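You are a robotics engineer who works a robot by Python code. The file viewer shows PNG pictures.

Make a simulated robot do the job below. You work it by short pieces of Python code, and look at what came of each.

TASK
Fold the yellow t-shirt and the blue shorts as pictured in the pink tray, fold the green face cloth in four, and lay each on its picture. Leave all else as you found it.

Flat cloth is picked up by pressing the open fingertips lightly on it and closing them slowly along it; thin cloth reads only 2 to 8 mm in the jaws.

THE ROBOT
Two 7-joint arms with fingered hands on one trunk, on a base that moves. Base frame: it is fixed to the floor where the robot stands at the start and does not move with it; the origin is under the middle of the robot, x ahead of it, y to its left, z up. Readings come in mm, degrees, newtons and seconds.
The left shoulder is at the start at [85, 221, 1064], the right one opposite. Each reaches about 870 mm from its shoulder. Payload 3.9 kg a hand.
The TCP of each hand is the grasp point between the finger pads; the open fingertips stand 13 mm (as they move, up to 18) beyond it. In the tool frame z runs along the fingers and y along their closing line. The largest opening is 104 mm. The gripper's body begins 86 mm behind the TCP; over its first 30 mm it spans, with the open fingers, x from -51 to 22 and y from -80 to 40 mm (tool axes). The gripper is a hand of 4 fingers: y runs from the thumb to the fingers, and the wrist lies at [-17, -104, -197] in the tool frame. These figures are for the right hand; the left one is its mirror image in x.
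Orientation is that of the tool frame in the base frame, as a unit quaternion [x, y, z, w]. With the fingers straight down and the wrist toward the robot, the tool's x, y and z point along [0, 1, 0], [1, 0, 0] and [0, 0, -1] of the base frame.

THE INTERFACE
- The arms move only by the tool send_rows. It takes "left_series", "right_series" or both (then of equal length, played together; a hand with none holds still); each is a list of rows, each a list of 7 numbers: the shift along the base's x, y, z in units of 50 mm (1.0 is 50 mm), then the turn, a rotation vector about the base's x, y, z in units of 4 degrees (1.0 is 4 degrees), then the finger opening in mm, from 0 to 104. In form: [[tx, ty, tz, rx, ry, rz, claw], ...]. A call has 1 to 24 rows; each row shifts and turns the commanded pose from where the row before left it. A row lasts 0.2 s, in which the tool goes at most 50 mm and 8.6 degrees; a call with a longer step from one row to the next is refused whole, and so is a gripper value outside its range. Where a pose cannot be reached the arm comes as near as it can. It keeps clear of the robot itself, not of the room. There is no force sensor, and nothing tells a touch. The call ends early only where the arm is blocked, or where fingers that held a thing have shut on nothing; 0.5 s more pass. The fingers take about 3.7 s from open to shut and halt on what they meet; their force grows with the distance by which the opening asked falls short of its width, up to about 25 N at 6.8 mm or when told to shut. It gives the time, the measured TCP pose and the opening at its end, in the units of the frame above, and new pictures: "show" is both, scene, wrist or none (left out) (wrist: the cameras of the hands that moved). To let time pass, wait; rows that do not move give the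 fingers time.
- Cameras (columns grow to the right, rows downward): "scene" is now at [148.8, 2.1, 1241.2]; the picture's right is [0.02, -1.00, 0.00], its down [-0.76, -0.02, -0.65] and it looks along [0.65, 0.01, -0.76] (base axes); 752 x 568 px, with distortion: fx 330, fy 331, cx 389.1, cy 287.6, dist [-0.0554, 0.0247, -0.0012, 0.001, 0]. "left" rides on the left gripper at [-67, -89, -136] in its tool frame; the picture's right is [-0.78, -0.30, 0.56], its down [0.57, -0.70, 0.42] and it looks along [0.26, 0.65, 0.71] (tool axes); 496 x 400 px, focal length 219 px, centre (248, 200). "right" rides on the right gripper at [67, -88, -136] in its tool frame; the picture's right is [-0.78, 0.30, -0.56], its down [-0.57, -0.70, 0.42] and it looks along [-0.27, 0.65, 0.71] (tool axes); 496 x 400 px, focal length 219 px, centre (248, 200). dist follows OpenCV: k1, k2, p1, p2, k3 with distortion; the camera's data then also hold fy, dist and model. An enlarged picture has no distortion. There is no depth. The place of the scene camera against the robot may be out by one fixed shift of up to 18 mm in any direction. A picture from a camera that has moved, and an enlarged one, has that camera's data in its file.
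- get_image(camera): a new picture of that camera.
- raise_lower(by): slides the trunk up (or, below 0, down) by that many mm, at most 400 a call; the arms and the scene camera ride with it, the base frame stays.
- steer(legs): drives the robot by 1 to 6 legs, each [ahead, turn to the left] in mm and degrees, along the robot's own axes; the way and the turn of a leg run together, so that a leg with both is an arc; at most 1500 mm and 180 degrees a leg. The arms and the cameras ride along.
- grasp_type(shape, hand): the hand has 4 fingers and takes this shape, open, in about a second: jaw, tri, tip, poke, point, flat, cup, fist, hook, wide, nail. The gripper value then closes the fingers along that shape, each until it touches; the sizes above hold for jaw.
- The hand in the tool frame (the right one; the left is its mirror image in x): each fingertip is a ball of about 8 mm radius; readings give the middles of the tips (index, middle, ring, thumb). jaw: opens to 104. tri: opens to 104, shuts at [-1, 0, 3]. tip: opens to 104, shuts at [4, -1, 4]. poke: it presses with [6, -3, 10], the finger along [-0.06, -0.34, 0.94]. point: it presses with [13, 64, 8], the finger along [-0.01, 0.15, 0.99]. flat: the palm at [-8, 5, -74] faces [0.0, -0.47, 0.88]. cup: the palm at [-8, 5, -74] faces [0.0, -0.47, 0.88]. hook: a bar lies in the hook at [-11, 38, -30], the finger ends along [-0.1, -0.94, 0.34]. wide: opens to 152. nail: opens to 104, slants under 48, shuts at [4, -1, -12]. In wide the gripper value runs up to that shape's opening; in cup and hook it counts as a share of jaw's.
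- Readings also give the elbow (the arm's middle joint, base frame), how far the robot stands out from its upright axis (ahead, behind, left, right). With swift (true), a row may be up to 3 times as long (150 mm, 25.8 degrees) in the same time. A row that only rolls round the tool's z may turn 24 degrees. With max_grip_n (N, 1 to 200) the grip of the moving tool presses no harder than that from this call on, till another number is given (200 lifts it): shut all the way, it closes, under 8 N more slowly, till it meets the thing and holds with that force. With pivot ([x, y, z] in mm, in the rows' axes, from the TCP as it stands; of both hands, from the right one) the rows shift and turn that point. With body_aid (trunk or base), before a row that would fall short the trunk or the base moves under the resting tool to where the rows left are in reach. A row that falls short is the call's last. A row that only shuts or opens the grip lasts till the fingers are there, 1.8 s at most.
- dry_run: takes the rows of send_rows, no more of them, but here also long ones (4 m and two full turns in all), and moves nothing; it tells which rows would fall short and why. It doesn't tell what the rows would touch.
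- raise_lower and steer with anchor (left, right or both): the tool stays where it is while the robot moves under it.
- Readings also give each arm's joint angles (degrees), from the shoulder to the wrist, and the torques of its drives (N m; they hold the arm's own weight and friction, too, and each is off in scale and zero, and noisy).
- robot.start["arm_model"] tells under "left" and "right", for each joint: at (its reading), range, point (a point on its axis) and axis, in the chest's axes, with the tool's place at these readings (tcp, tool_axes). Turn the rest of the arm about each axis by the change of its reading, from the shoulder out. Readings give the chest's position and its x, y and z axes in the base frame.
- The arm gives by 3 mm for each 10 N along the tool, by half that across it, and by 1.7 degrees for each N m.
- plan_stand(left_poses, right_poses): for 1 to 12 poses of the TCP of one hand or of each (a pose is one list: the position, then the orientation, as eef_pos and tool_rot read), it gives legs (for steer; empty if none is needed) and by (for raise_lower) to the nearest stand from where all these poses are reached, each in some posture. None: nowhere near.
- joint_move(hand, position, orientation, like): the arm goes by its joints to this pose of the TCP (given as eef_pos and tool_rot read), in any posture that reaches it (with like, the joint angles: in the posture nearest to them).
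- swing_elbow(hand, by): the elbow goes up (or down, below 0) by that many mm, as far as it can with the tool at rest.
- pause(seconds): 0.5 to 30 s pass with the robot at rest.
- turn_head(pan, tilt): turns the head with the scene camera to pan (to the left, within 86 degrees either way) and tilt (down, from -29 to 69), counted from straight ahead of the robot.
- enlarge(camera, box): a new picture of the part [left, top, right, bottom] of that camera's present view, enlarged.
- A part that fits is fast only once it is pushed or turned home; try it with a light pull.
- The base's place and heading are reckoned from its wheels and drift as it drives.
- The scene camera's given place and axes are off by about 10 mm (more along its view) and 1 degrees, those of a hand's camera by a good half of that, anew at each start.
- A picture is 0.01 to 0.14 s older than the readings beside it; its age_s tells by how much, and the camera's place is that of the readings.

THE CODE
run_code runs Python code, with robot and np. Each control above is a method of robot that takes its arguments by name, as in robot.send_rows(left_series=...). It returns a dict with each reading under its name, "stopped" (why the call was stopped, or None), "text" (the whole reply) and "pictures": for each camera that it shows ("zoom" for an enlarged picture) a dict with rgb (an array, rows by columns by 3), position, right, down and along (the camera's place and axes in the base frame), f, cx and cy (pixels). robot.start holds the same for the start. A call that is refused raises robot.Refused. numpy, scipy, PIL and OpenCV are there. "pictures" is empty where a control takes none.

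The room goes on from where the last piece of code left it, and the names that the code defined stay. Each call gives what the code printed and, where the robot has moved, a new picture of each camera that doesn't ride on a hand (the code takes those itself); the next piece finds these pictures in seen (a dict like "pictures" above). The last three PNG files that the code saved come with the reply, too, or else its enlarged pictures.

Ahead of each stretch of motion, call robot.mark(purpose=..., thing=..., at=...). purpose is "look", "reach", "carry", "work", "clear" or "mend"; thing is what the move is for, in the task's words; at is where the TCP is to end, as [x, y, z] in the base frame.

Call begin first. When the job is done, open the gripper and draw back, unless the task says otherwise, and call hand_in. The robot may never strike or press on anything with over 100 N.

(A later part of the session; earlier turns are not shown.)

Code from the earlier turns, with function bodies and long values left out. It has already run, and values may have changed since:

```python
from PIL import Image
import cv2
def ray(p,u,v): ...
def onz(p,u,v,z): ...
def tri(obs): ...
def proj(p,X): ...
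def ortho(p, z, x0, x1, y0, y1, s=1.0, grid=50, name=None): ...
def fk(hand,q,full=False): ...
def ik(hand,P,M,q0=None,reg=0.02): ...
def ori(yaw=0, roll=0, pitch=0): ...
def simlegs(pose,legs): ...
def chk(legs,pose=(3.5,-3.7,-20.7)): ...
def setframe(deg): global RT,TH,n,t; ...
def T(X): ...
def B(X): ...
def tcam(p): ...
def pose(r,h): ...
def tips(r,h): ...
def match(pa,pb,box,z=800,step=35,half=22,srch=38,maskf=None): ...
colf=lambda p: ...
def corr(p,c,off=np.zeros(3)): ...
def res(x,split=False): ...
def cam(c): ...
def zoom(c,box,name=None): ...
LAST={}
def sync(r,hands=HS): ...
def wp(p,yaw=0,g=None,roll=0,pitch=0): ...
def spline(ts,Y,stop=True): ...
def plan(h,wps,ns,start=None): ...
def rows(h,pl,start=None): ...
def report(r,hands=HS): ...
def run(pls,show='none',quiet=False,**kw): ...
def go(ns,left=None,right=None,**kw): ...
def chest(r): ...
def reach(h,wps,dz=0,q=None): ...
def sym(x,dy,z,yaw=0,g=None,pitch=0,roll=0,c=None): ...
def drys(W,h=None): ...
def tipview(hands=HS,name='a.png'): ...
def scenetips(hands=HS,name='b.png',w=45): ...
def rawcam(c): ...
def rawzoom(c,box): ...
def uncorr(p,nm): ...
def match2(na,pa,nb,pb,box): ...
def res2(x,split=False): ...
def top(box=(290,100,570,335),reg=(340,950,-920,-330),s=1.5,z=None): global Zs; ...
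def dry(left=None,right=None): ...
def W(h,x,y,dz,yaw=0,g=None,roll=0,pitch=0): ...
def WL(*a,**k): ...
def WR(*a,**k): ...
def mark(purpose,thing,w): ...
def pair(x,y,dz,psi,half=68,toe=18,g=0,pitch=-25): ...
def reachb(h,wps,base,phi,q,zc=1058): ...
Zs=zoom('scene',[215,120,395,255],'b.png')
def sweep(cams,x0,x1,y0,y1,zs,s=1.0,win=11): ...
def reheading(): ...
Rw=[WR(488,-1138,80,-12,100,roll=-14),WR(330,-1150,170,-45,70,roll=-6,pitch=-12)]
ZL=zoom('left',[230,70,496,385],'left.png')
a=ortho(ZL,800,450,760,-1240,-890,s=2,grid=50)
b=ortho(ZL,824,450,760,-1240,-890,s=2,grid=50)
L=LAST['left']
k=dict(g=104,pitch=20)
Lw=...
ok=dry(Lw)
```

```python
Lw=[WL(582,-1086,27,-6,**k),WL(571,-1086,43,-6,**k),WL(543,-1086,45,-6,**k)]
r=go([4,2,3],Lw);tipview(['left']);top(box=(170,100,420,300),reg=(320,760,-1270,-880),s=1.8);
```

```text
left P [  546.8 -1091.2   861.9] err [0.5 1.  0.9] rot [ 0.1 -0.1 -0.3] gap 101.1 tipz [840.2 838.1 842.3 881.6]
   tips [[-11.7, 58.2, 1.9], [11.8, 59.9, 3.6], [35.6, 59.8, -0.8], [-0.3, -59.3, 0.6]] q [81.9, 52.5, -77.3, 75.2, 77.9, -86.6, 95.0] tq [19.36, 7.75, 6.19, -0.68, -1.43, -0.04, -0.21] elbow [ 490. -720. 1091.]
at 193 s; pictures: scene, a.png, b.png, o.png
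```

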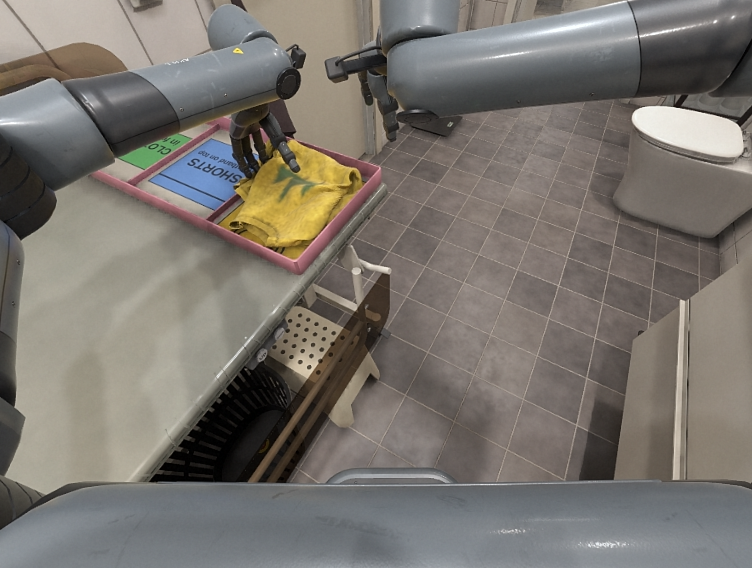

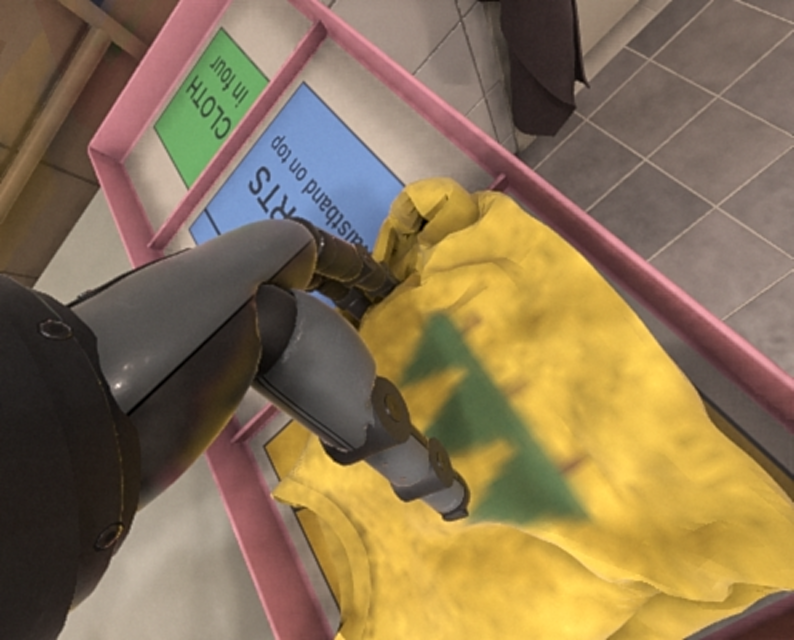

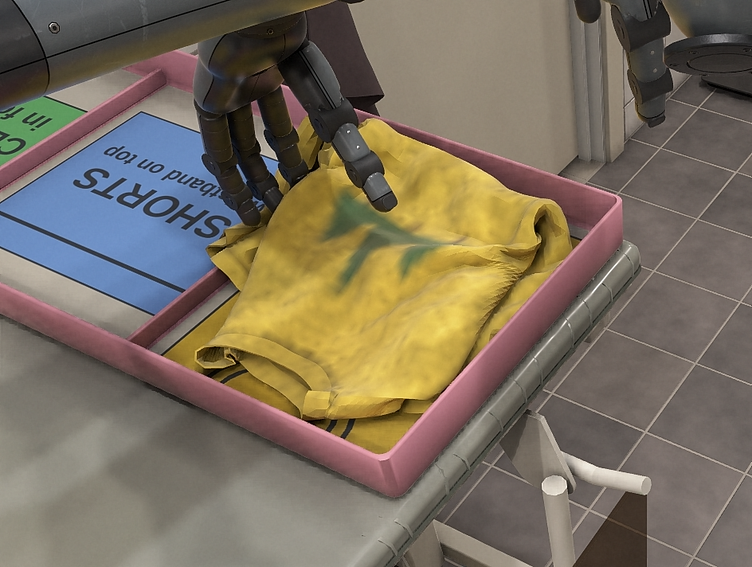

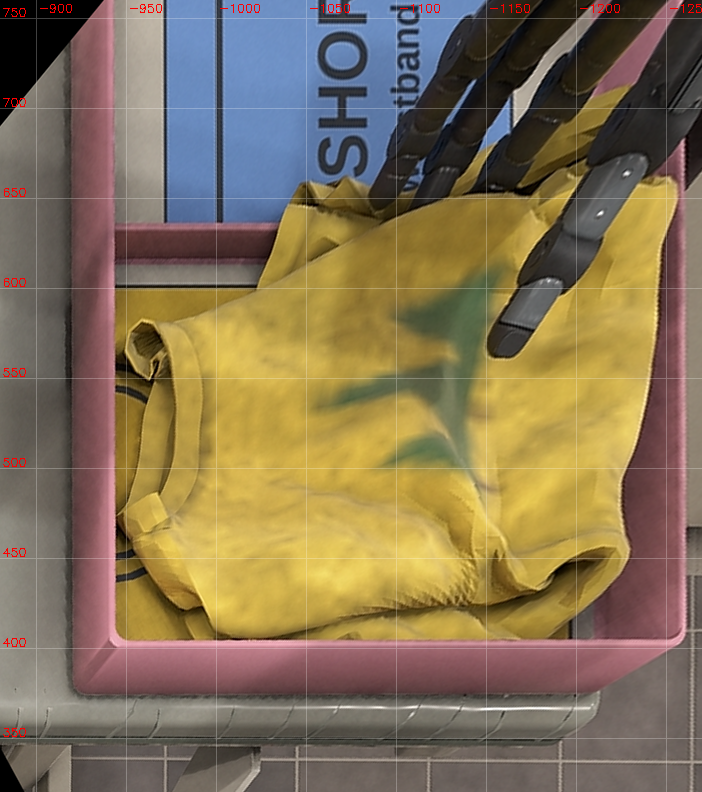

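```python
r=go([3],[WL(530,-1084,34,-6,**k)])
r=go([2,4],[WL(542,-1084,52,-6,**k),WL(585,-1060,105,-12,g=104,pitch=16)],quiet=True);tipview(['left']);top(box=(170,100,420,300),reg=(320,760,-1270,-880),s=1.8);
```

```text
left P [  533.5 -1089.2   850.3] err [0.2 0.9 0.3] rot [ 0.1 -0.1 -0.1] gap 101.1 tipz [828.7 826.6 830.8 869.9]
   tips [[-11.7, 58.2, 1.9], [11.8, 59.9, 3.6], [35.6, 59.8, -0.8], [-0.3, -59.3, 0.6]] q [80.8, 52.8, -77.4, 78.2, 77.1, -86.3, 97.8] tq [19.36, 7.13, 6.15, -0.54, -1.25, -0.15, -0.15] elbow [ 492. -718. 1086.]
at 196 s; pictures: scene, a.png, b.png, o.png
```

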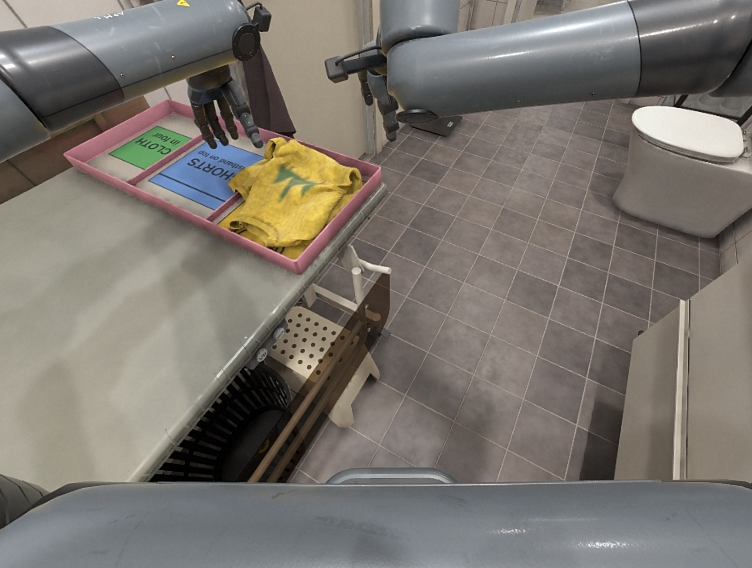

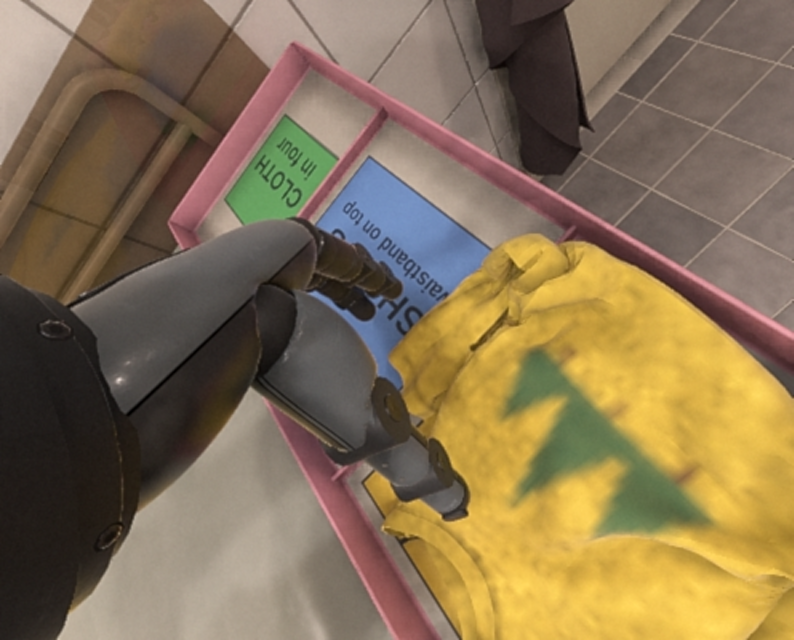

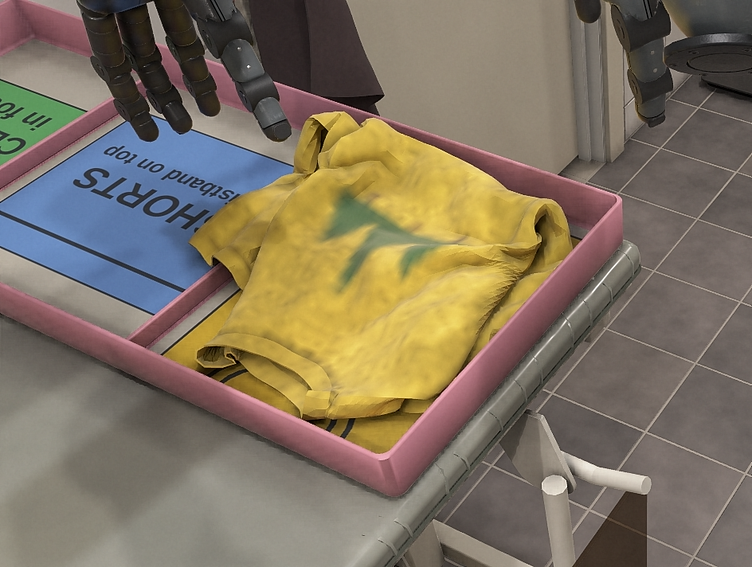

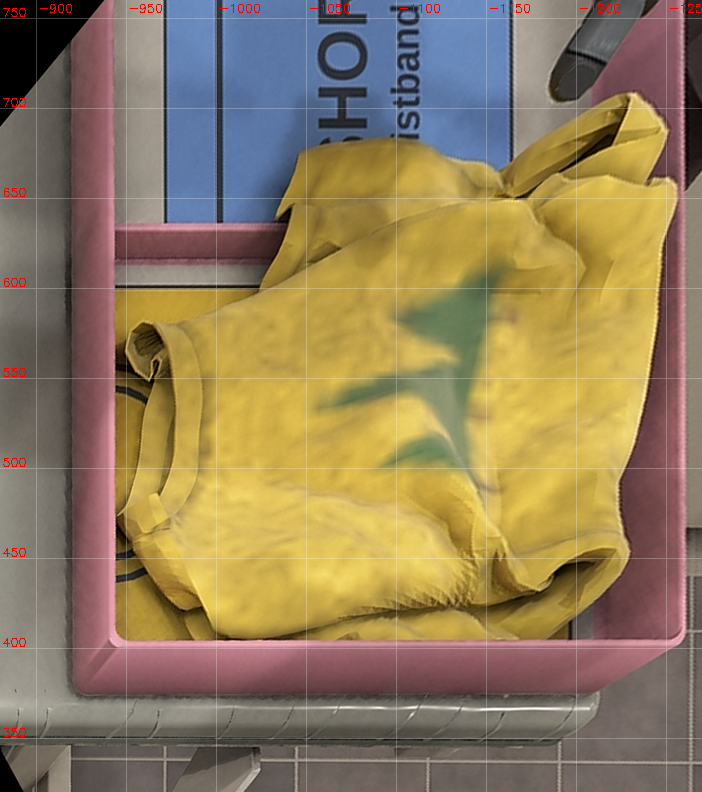

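```python
ZL=zoom('left',[225,120,405,290]);Zs=zoom('scene',[215,125,305,205])
Image.fromarray(np.hstack([cv2.resize(ZL['rgb'],(703,567),interpolation=cv2.INTER_CUBIC),Zs['rgb']])).save('a.png')
a=ortho(LAST['left'],800,480,740,-1240,-900,s=2,grid=50);b=ortho(LAST['left'],825,480,740,-1240,-900,s=2,grid=50)
Image.fromarray(np.hstack([a,b])).save('o.png')
```

```text
at 196 s; pictures: a.png, o.png
```

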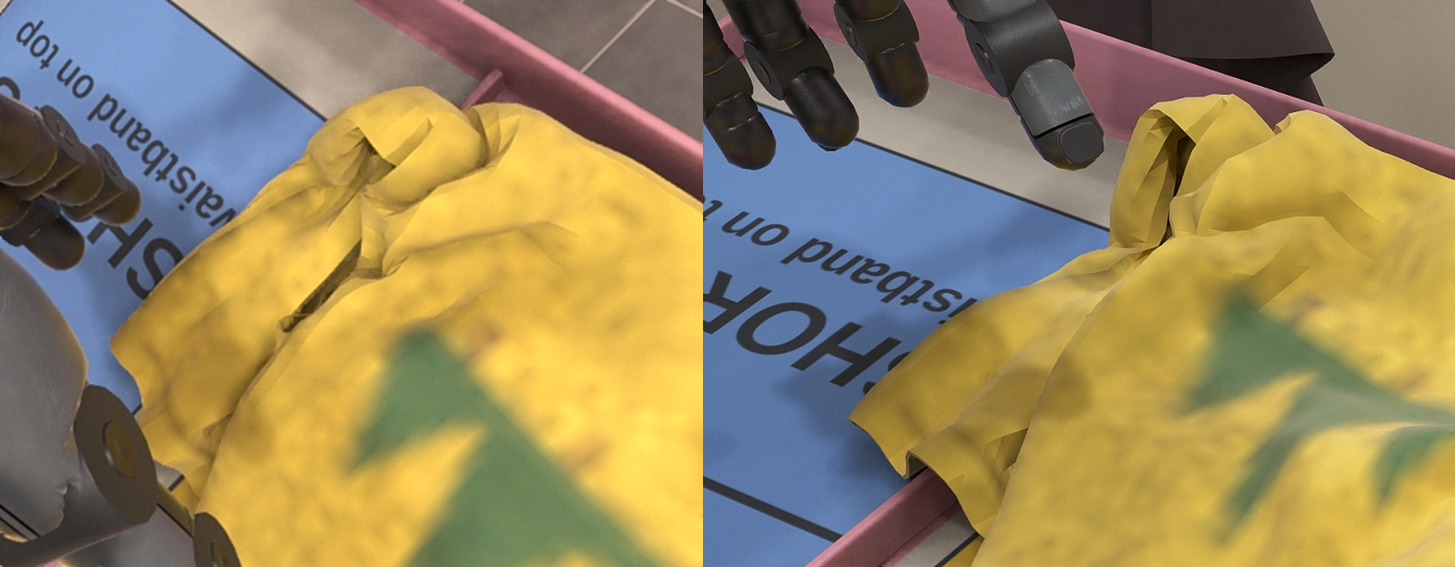

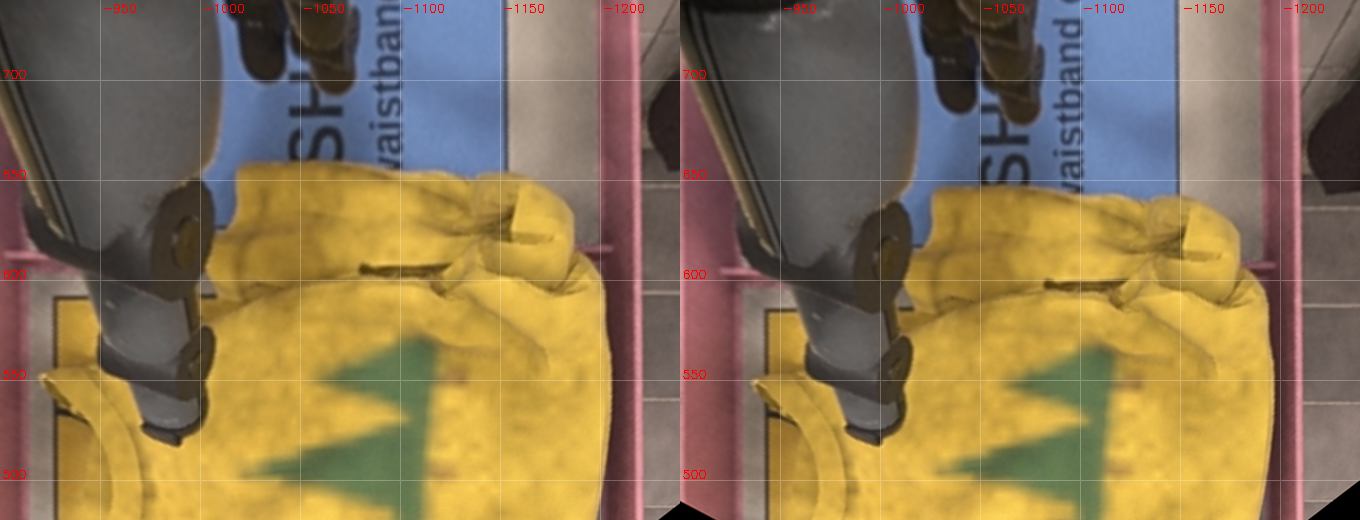

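```python
Lw=[WL(634,-1078,50,-6,34,pitch=22),WL(635,-1080,14,-6,34,pitch=24)]
La=[WL(626,-1080,13,-6,0,pitch=24),WL(612,-1080,44,-6,0,pitch=26),WL(580,-1078,56,-6,0,pitch=30),WL(550,-1076,38,-6,0,pitch=34)]
mark("work","yellow t-shirt",La[-1])
if dry(Lw+La):
    r=go([12,3],Lw);r=go([9,2],[La[0]]*2);tipview(['left']);Zs=zoom('scene',[205,120,315,210],'b.png')
```

```text
every row is in reach
left P [  638.2 -1085.7   831.1] err [-0.2  0.4  1.1] rot [ 0.1 -0.3 -0.4] gap 33.2 tipz [817.6 817.2 821.6 839. ]
   tips [[-8.9, 23.9, 4.2], [11.1, 24.6, 4.4], [32.3, 24.1, -0.1], [-0.2, -25.9, 2.8]] q [79.8, 43.9, -75.9, 46.0, 80.5, -81.4, 73.8] tq [20.91, 9.18, 4.15, -0.25, -1.54, 0.13, -0.07] elbow [ 469. -751. 1067.]
left P [  630.2 -1085.3   829. ] err [ 0.8  0.8 -0. ] rot [ 0.1 -0.2 -0.3] gap 3.8 tipz [821.2 822.7 826.  829.4]
   tips [[-8.3, 10.6, 3.8], [10.9, 8.8, 3.0], [29.6, 4.9, 1.2], [-1.1, -2.7, 0.8]] q [79.3, 45.4, -75.7, 49.9, 80.1, -81.6, 76.2] tq [21.6, 7.81, 4.42, -0.27, -1.47, 0.03, -0.13] elbow [ 473. -744. 1066.]
at 203 s; pictures: scene, a.png, b.png
```

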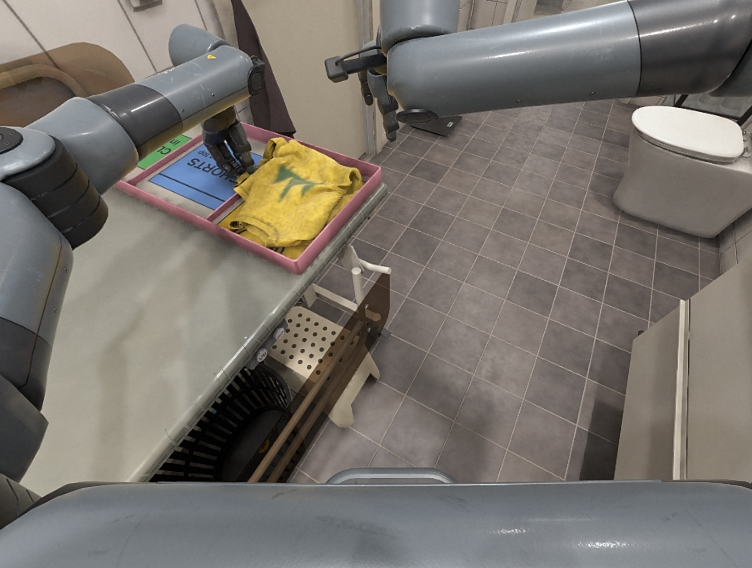

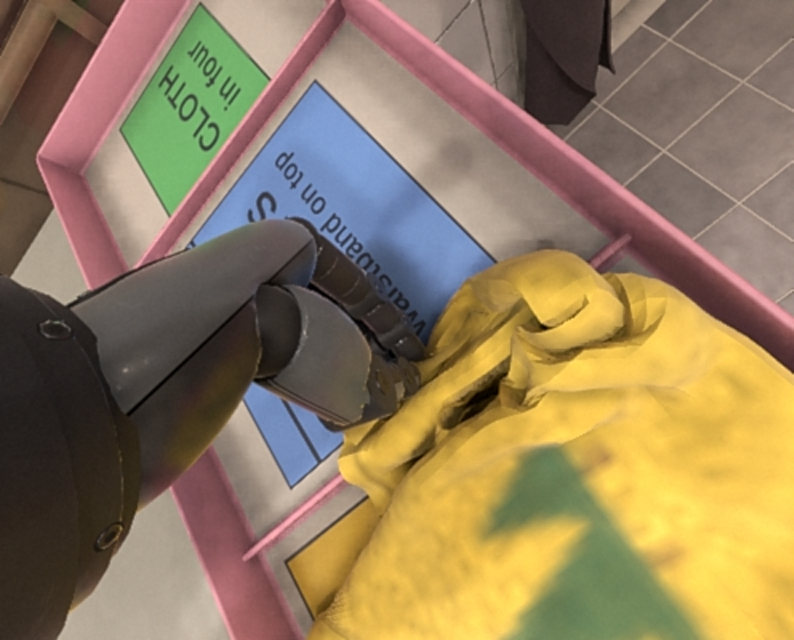

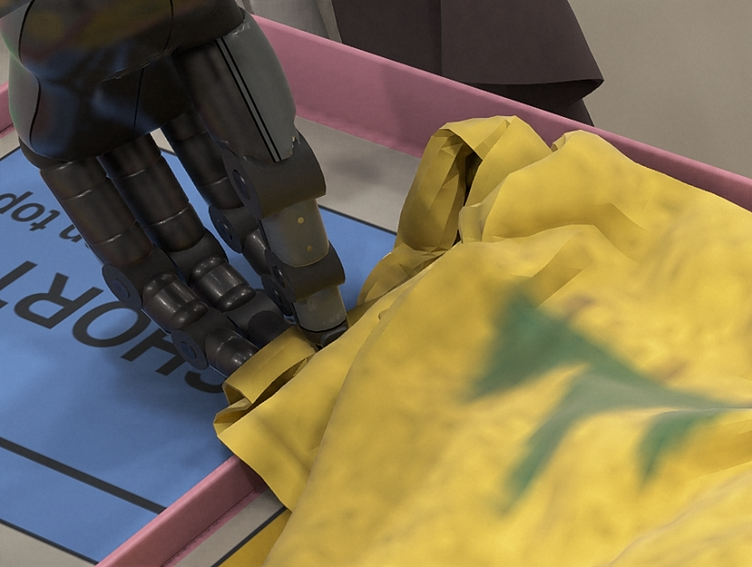

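```python
r=go([3,3,3],La[1:]);tipview(['left']);Zs=zoom('scene',[205,110,395,265],'b.png')
```

```text
left P [  553.4 -1081.3   854. ] err [ 0.   0.9 -0. ] rot [ 0.  -0.1 -0.3] gap 0.7 tipz [843.1 846.3 851.5 854.7]
   tips [[-8.6, 12.5, 4.7], [11.2, 8.0, 3.9], [29.8, 3.2, 0.9], [-1.1, -2.8, 1.1]] q [79.6, 50.2, -71.8, 63.2, 88.5, -88.6, 83.7] tq [20.53, 8.21, 5.73, -0.34, -1.2, 0.04, -0.11] elbow [ 486. -726. 1078.]
at 210 s; pictures: scene, a.png, b.png
```

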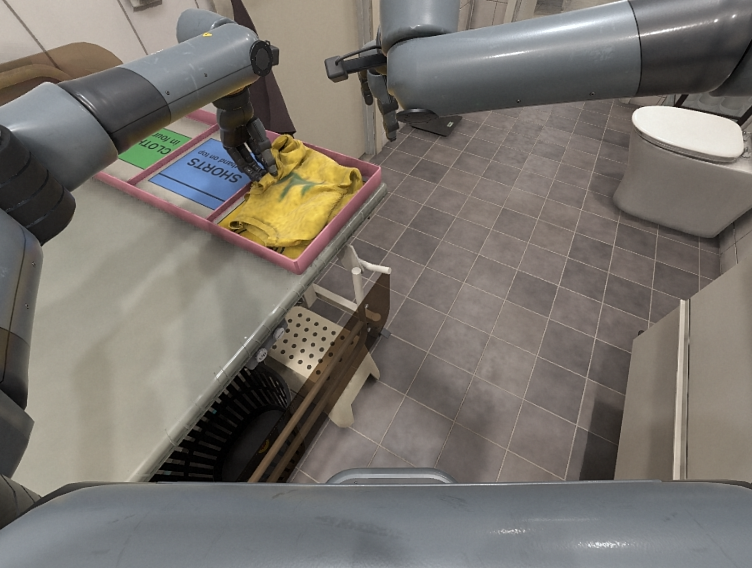

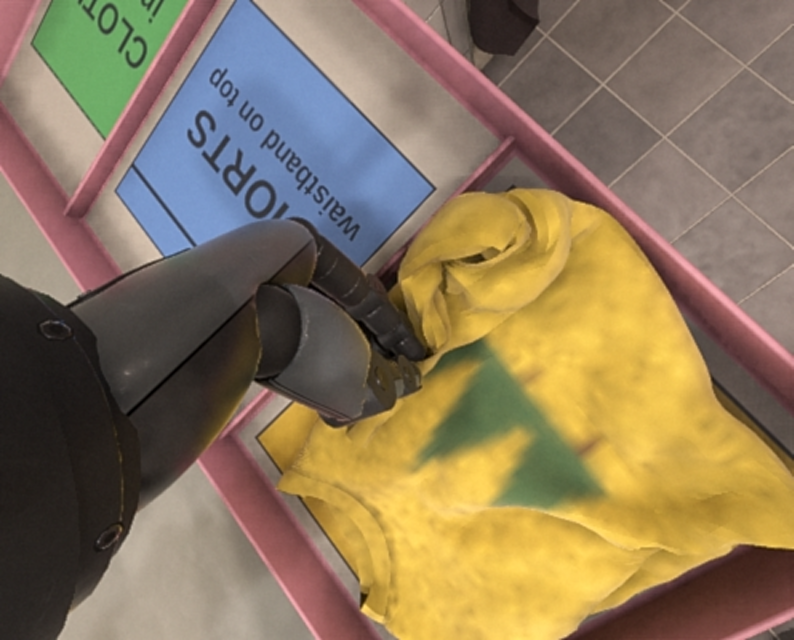

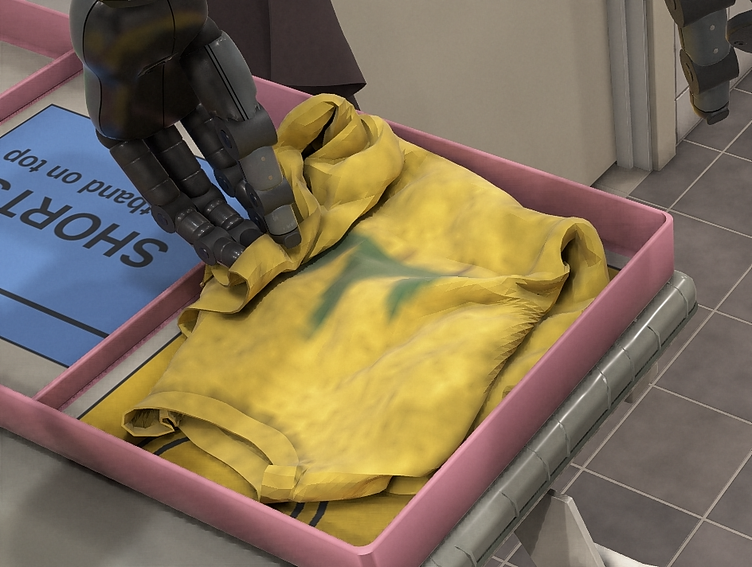

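```python
r=go([3],[WL(553,-1076,24,-6,0,pitch=30)])
mark("clear","yellow t-shirt",WL(600,-1030,130))
r=go([5,4,4],[WL(549,-1076,28,-6,24,pitch=30),WL(553,-1070,85,-8,36,pitch=24),WL(630,-1010,130,-30,50,pitch=8)],quiet=True);tipview(['left']);top(box=(170,100,420,300),reg=(320,760,-1270,-880),s=1.8,z=830);
```

```text
left P [  556.2 -1081.1   841.1] err [-0.2  1.   1.1] rot [-0.1 -0.  -0.2] gap 0.7 tipz [830.8 833.7 838.7 841.5]
   tips [[-8.6, 12.5, 4.7], [11.2, 8.0, 3.9], [29.8, 3.2, 0.9], [-1.1, -2.8, 1.1]] q [78.5, 51.3, -73.2, 67.1, 84.9, -86.2, 86.7] tq [19.09, 7.3, 5.26, -1.01, -1.26, 0.06, -0.16] elbow [ 490. -720. 1074.]
Traceback (most recent call last):
  File "code84", line 3, in <module>
    r=go([5,4,4],[WL(549,-1076,28,-6,24,pitch=30),WL(553,-1070,85,-8,36,pitch=24),WL(630,-1010,130,-30,50,pitch=8)],quiet=True);tipview(['left']);top(box=(170,100,420,300),reg=(320,760,-1270,-880),s=1.8,z=830);
  File "code20", line 44, in go
    return run({h:plan(h,w,ns) for h,w in (('left',left),('right',right)) if w},**kw)
  File "code20", line 34, in run
    assert kw.get('swift') or (mt<=1.0 and mr<=2.14),(h,mt,mr)
           ^^^^^^^^^^^^^^^^^^^^^^^^^^^^^^^^^^^^^^^^^
AssertionError: ('left', np.float64(0.728915508235355), np.float64(2.305217571294835))
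at 212 s; pictures: scene
```

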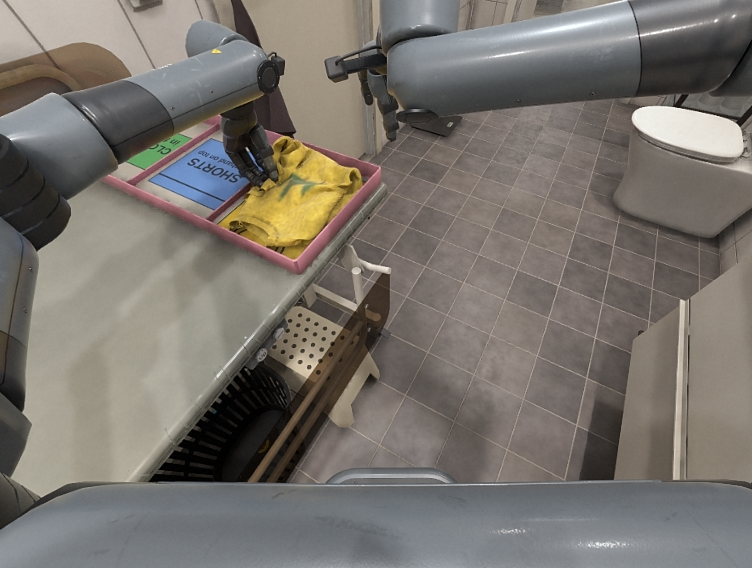

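```python
r=go([5,4,5],[WL(549,-1076,28,-6,24,pitch=30),WL(553,-1070,85,-8,36,pitch=24),WL(630,-1010,130,-30,50,pitch=8)],quiet=True);tipview(['left']);top(box=(170,100,420,300),reg=(320,760,-1270,-880),s=1.8,z=830);
```

```text
at 216 s; pictures: scene, a.png, b.png, o.png
```

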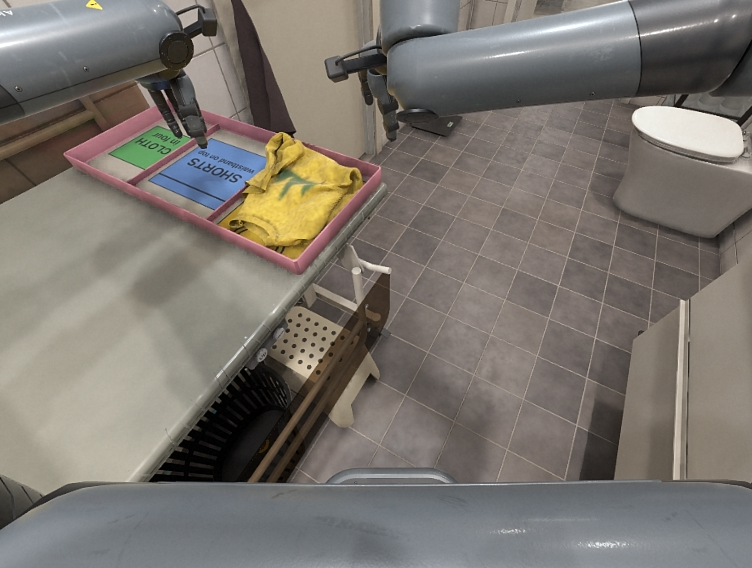

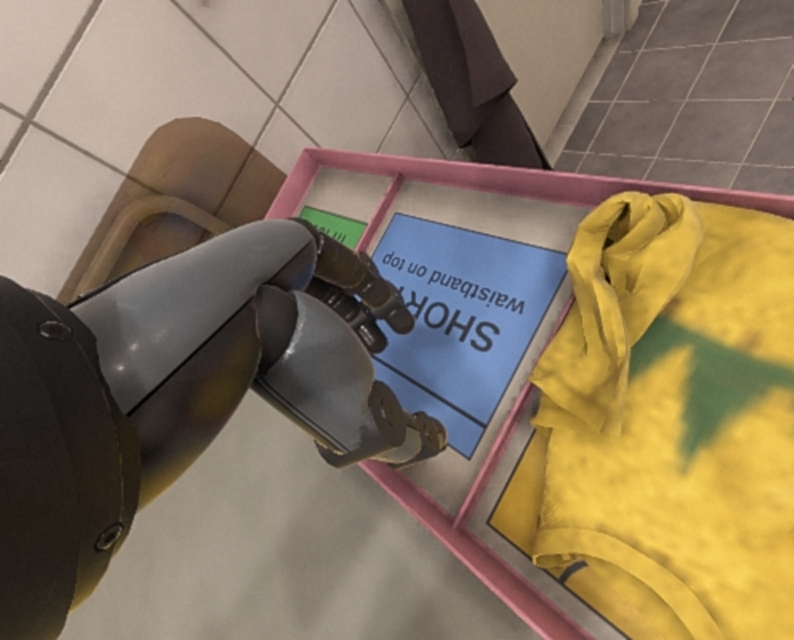

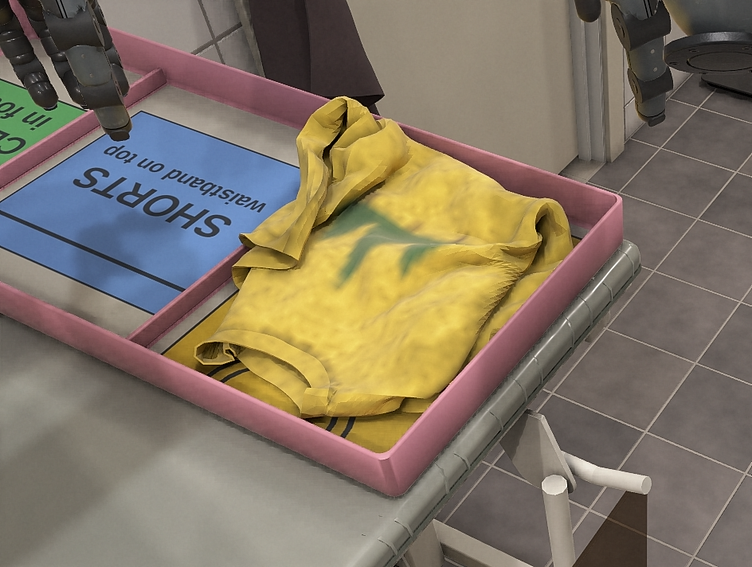

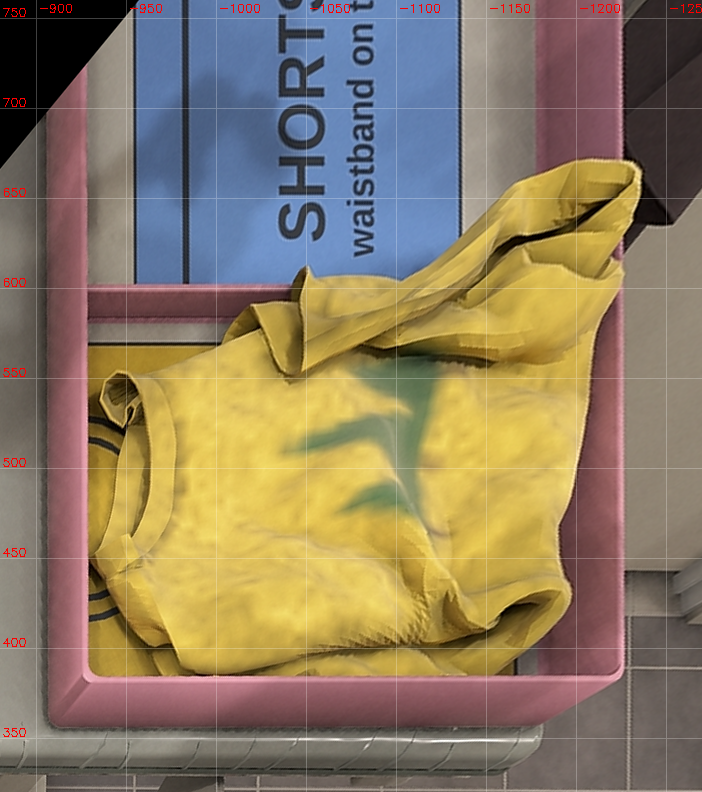

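```python
L=LAST['left']
print('peak',tri([(Zs,345,97),(L,630/1.6,192/1.6)]),'2nd',tri([(Zs,388,119),(L,678/1.6,195/1.6)]),'flap corner',tri([(Zs,295,267),(L,620/1.6,432/1.6)]),'flap outer',tri([(Zs,240,236),(L,531/1.6,381/1.6)]),'tree',tri([(Zs,336,291),(L,685/1.6,470/1.6)]),'blue corner',tri([(Zs,141,112),(L,395/1.6,213/1.6)]),sep='\n')
ZL=zoom('left',[320,100,496,400],'left.png');Zs=zoom('scene',[220,120,380,260],'b.png')
```

```text
peak
(array([  589.57, -1167.53,   883.7 ]), [0.6, 0.6])
2nd
(array([  568.69, -1184.29,   862.73]), [0.2, 0.2])
flap corner
(array([  542.02, -1036.08,   836.65]), [1.7, 1.7])
flap outer
(array([  600.91, -1041.5 ,   837.42]), [0.3, 0.3])
tree
(array([  506.73, -1034.39,   830.33]), [0.9, 0.9])
blue corner
(array([  828.2 , -1149.63,   814.07]), [1.0, 1.0])
at 216 s; pictures: left.png, b.png
```

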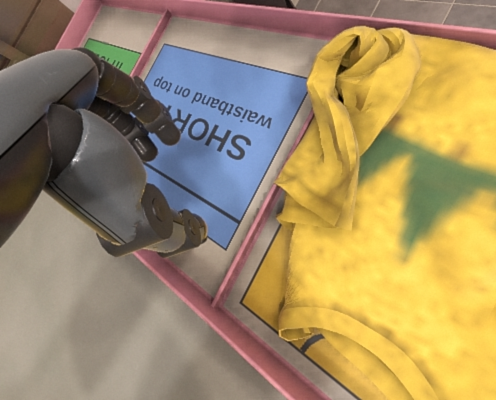

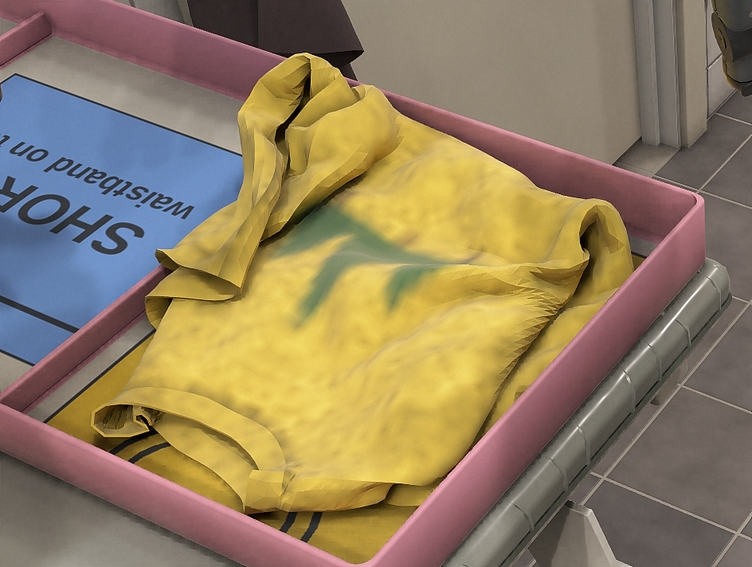

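```python
Lw=[WL(580,-1040,70,-85,32,pitch=-10),WL(574,-1047,25,-88,32,pitch=-10)]
mark("work","yellow t-shirt",WL(583,-985,22))
if dry(Lw+[WL(578,-1020,40,-88,0,pitch=-8),WL(583,-985,22,-88,0,pitch=-6)]):
    r=go([11,3],Lw);tipview(['left']);Zs=zoom('scene',[205,110,395,265],'b.png')
```

```text
every row is in reach
left P [  577.4 -1052.4   841.5] err [-0.   0.7  0.5] rot [ 0.1 -0.1 -0.1] gap 32.1 tipz [841.7 841.7 845.5 834.2]
   tips [[-9.2, 23.3, 3.9], [11.1, 24.4, 4.1], [31.6, 24.3, 0.2], [0.2, -24.5, 3.1]] q [65.0, 80.3, -73.4, 100.9, 81.0, -30.1, 14.8] tq [15.23, 10.2, 7.0, -0.61, -1.22, 0.81, -0.03] elbow [ 532. -574. 1086.]
at 219 s; pictures: scene, a.png, b.png
```

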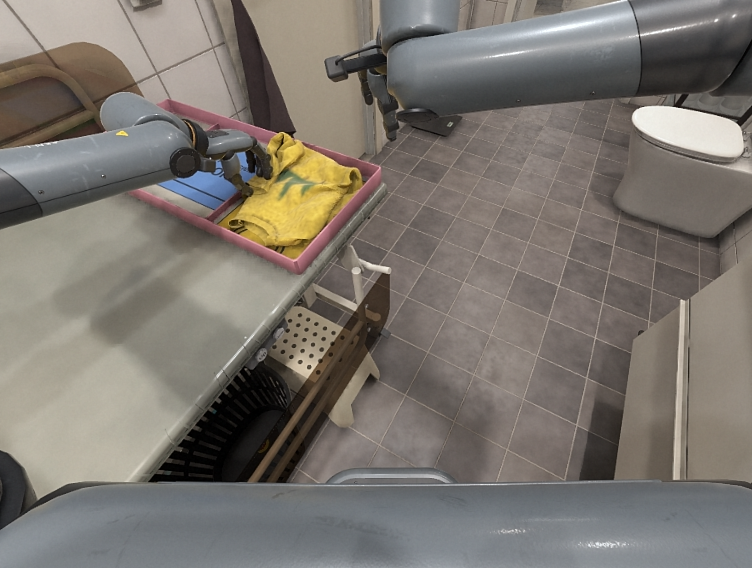

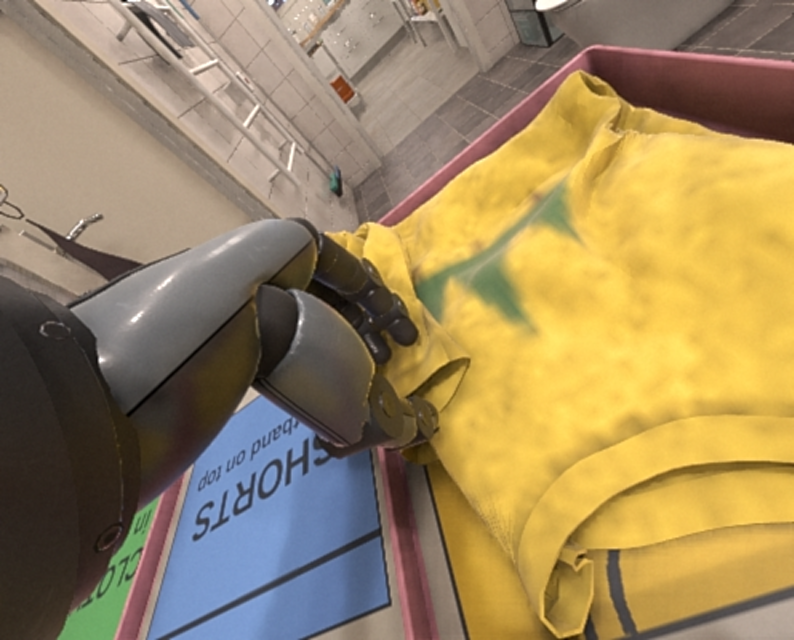

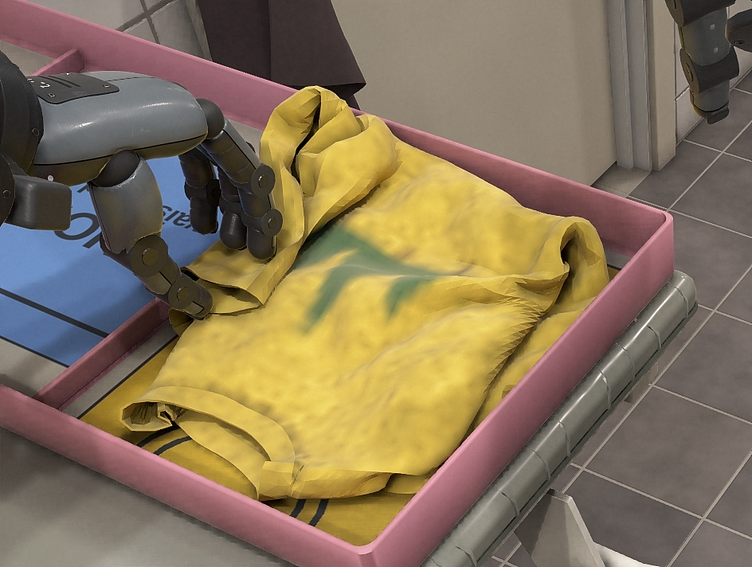

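```python
r=go([8,2],[WL(574,-1050,18,-88,0,pitch=-12)]*2)
r=go([2,4],[WL(576,-1038,34,-88,0,pitch=-10),WL(581,-1000,30,-88,0,pitch=-6)]);tipview(['left']);Zs=zoom('scene',[205,110,395,265],'b.png')
```

```text
left P [  577.6 -1054.9   835. ] err [0.3 1.2 1. ] rot [ 0.1  0.  -0.1] gap 8.0 tipz [834.5 833.8 836.4 836.8]
   tips [[-8.2, 11.5, 2.9], [11.1, 10.1, 3.3], [30.6, 7.5, 0.1], [-1.8, 0.0, -1.8]] q [63.3, 80.2, -73.4, 101.0, 78.5, -26.8, 16.2] tq [15.4, 9.18, 6.84, 0.07, -1.12, 0.7, -0.12] elbow [ 532. -572. 1081.]
left P [  584.3 -1004.8   846. ] err [-0.   1.3 -0. ] rot [ 0.1  0.1 -0.1] gap 7.6 tipz [844.3 844.4 846.6 847.8]
   tips [[-8.2, 11.5, 2.9], [10.6, 9.3, 2.6], [30.6, 7.5, 0.1], [-1.8, 0.0, -1.8]] q [63.9, 87.5, -72.1, 106.3, 87.1, -33.7, 10.3] tq [14.91, 9.6, 7.38, -0.48, -0.97, 0.64, -0.08] elbow [ 529. -541. 1102.]
at 224 s; pictures: scene, a.png, b.png
```

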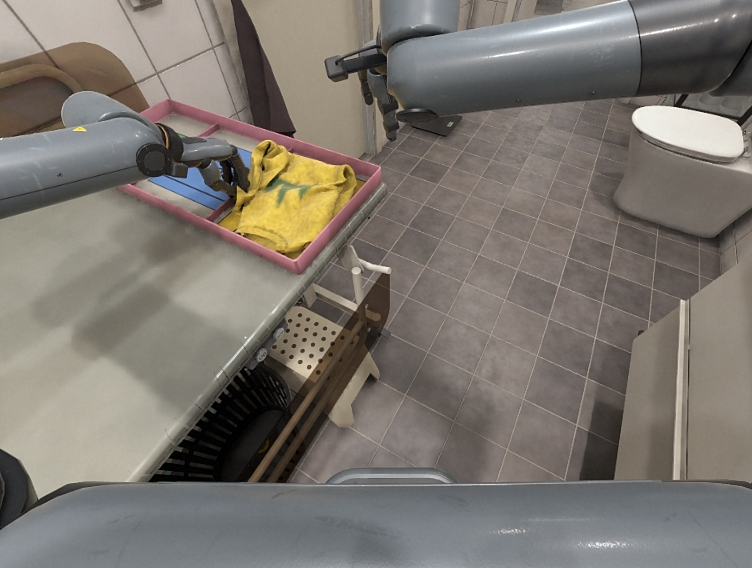

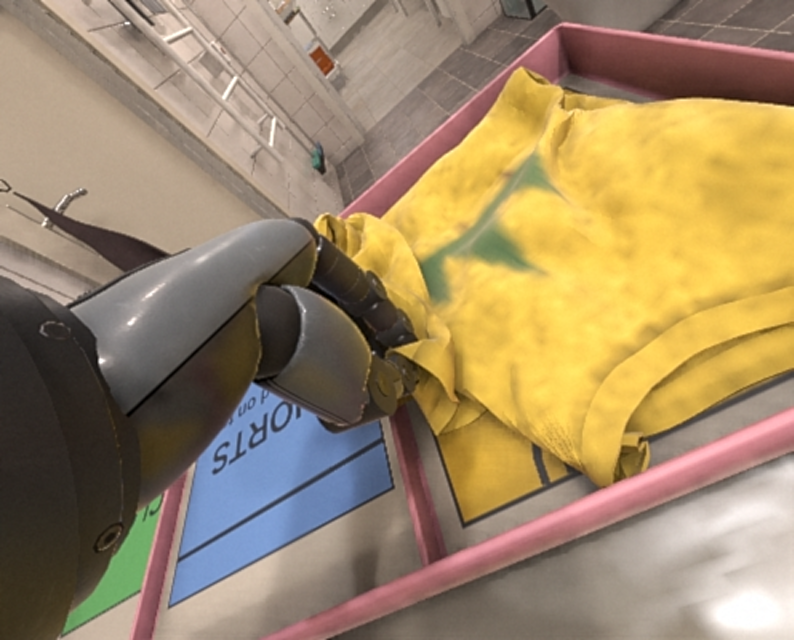

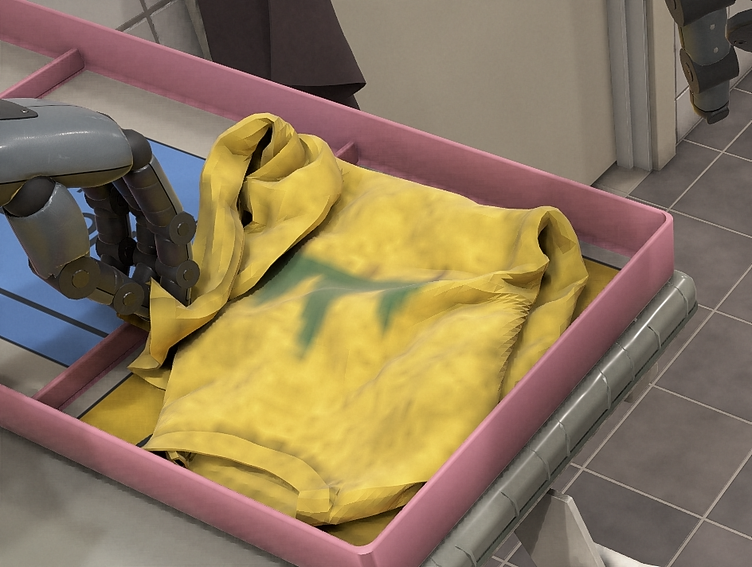

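```python
Lw=[WL(600,-1015,48,-88,0,pitch=-6),WL(640,-1025,30,-88,0,pitch=-6),WL(642,-1027,30,-88,34,pitch=-6),WL(650,-1010,95,-86,40,pitch=-6),WL(660,-830,170,-70,50,pitch=-6)]
mark("mend","yellow t-shirt",Lw[1])
if dry(Lw): r=go([2,3,6,3,7],Lw);tipview(['left']);top(box=(170,100,420,300),reg=(320,760,-1270,-880),s=1.8,z=815);
```

```text
every row is in reach
left P [ 663.3 -835.7  985.4] err [-0.1  0.5 -0.6] rot [ 0.3 -0.3 -0.2] gap 48.9 tipz [985.  984.8 987.6 978.7]
   tips [[-10.0, 33.1, 3.7], [11.1, 32.5, 4.0], [31.1, 33.4, 1.4], [0.0, -32.9, 3.4]] q [65.9, 121.2, -64.5, 116.7, 108.1, -42.5, 6.2] tq [9.08, 8.99, 6.79, -2.91, -1.02, 0.69, -0.13] elbow [ 458. -410. 1183.]
at 229 s; pictures: scene, a.png, b.png, o.png
```

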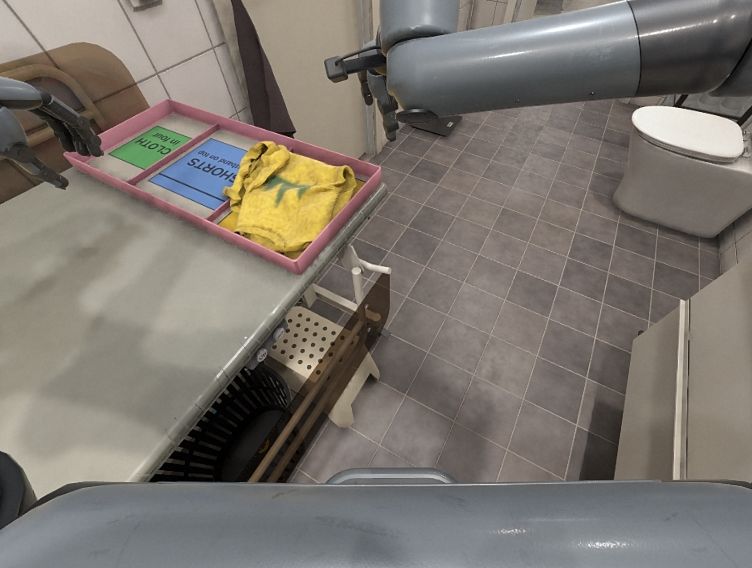

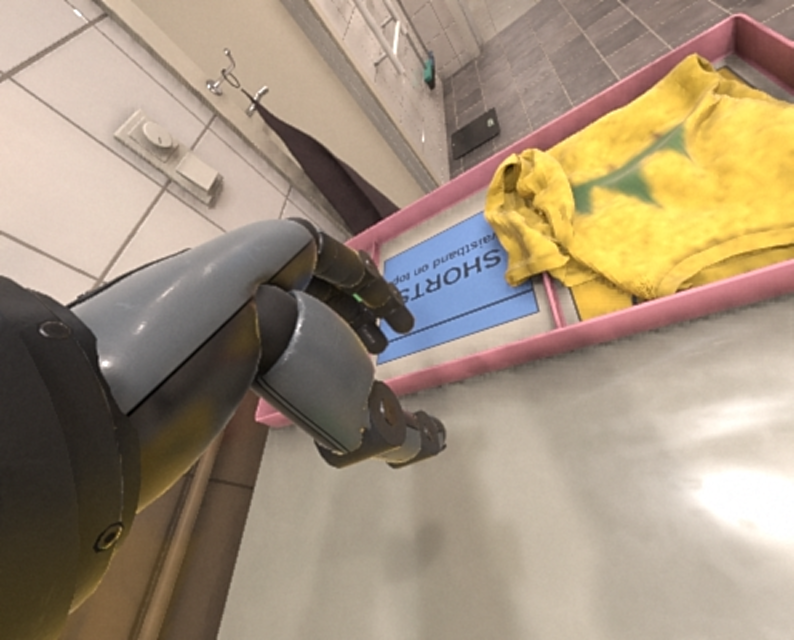

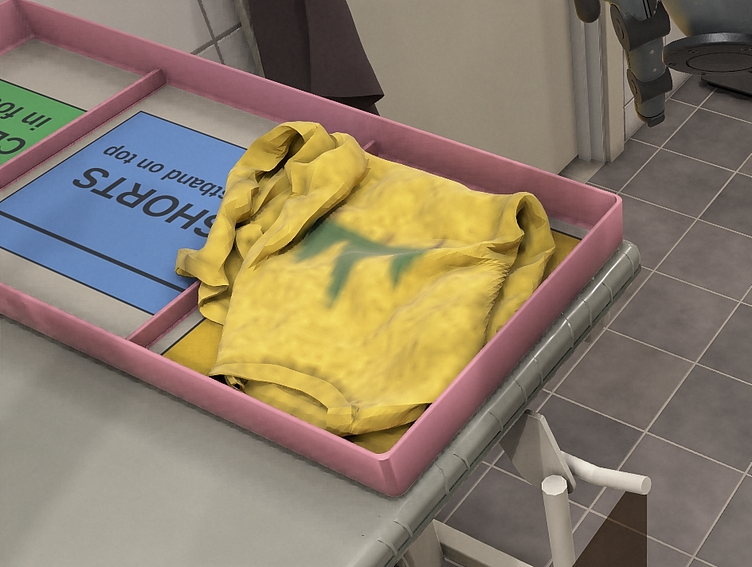

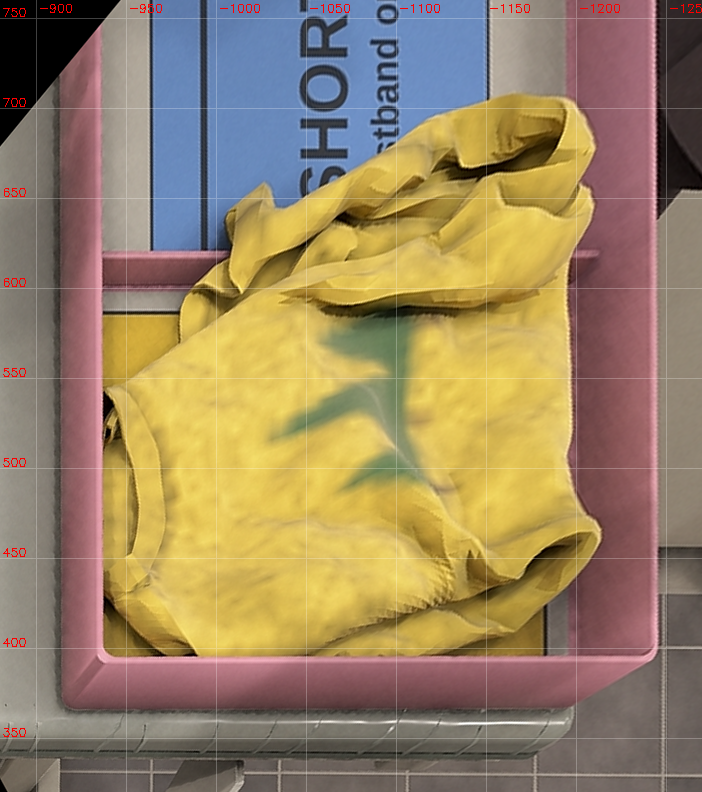

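```python
Rw=[WR(470,-985,90,-6,54),WR(482,-968,40,0,54,pitch=-2),WR(482,-968,0,0,54,pitch=-2)]
mark("mend","yellow t-shirt",Rw[-1])
if dry(None,Rw+[WR(484,-1000,150,0),WR(484,-1030,350,0),WR(490,-1000,560,0,pitch=-15)]): r=go([8,3,3],None,Rw);tipview(['right']);Zs=zoom('scene',[205,130,395,285],'b.png')
```

```text
right hand would fall short: row 5, 6 (row 5: the arm would meet the robot's body; short by 7.0 mm and 0.0 degrees; the last pose is in reach with the trunk moved by 200.0 mm; with body_aid the robot looks for a place from which the rows are in reach)
at 229 s; pictures: scene
```

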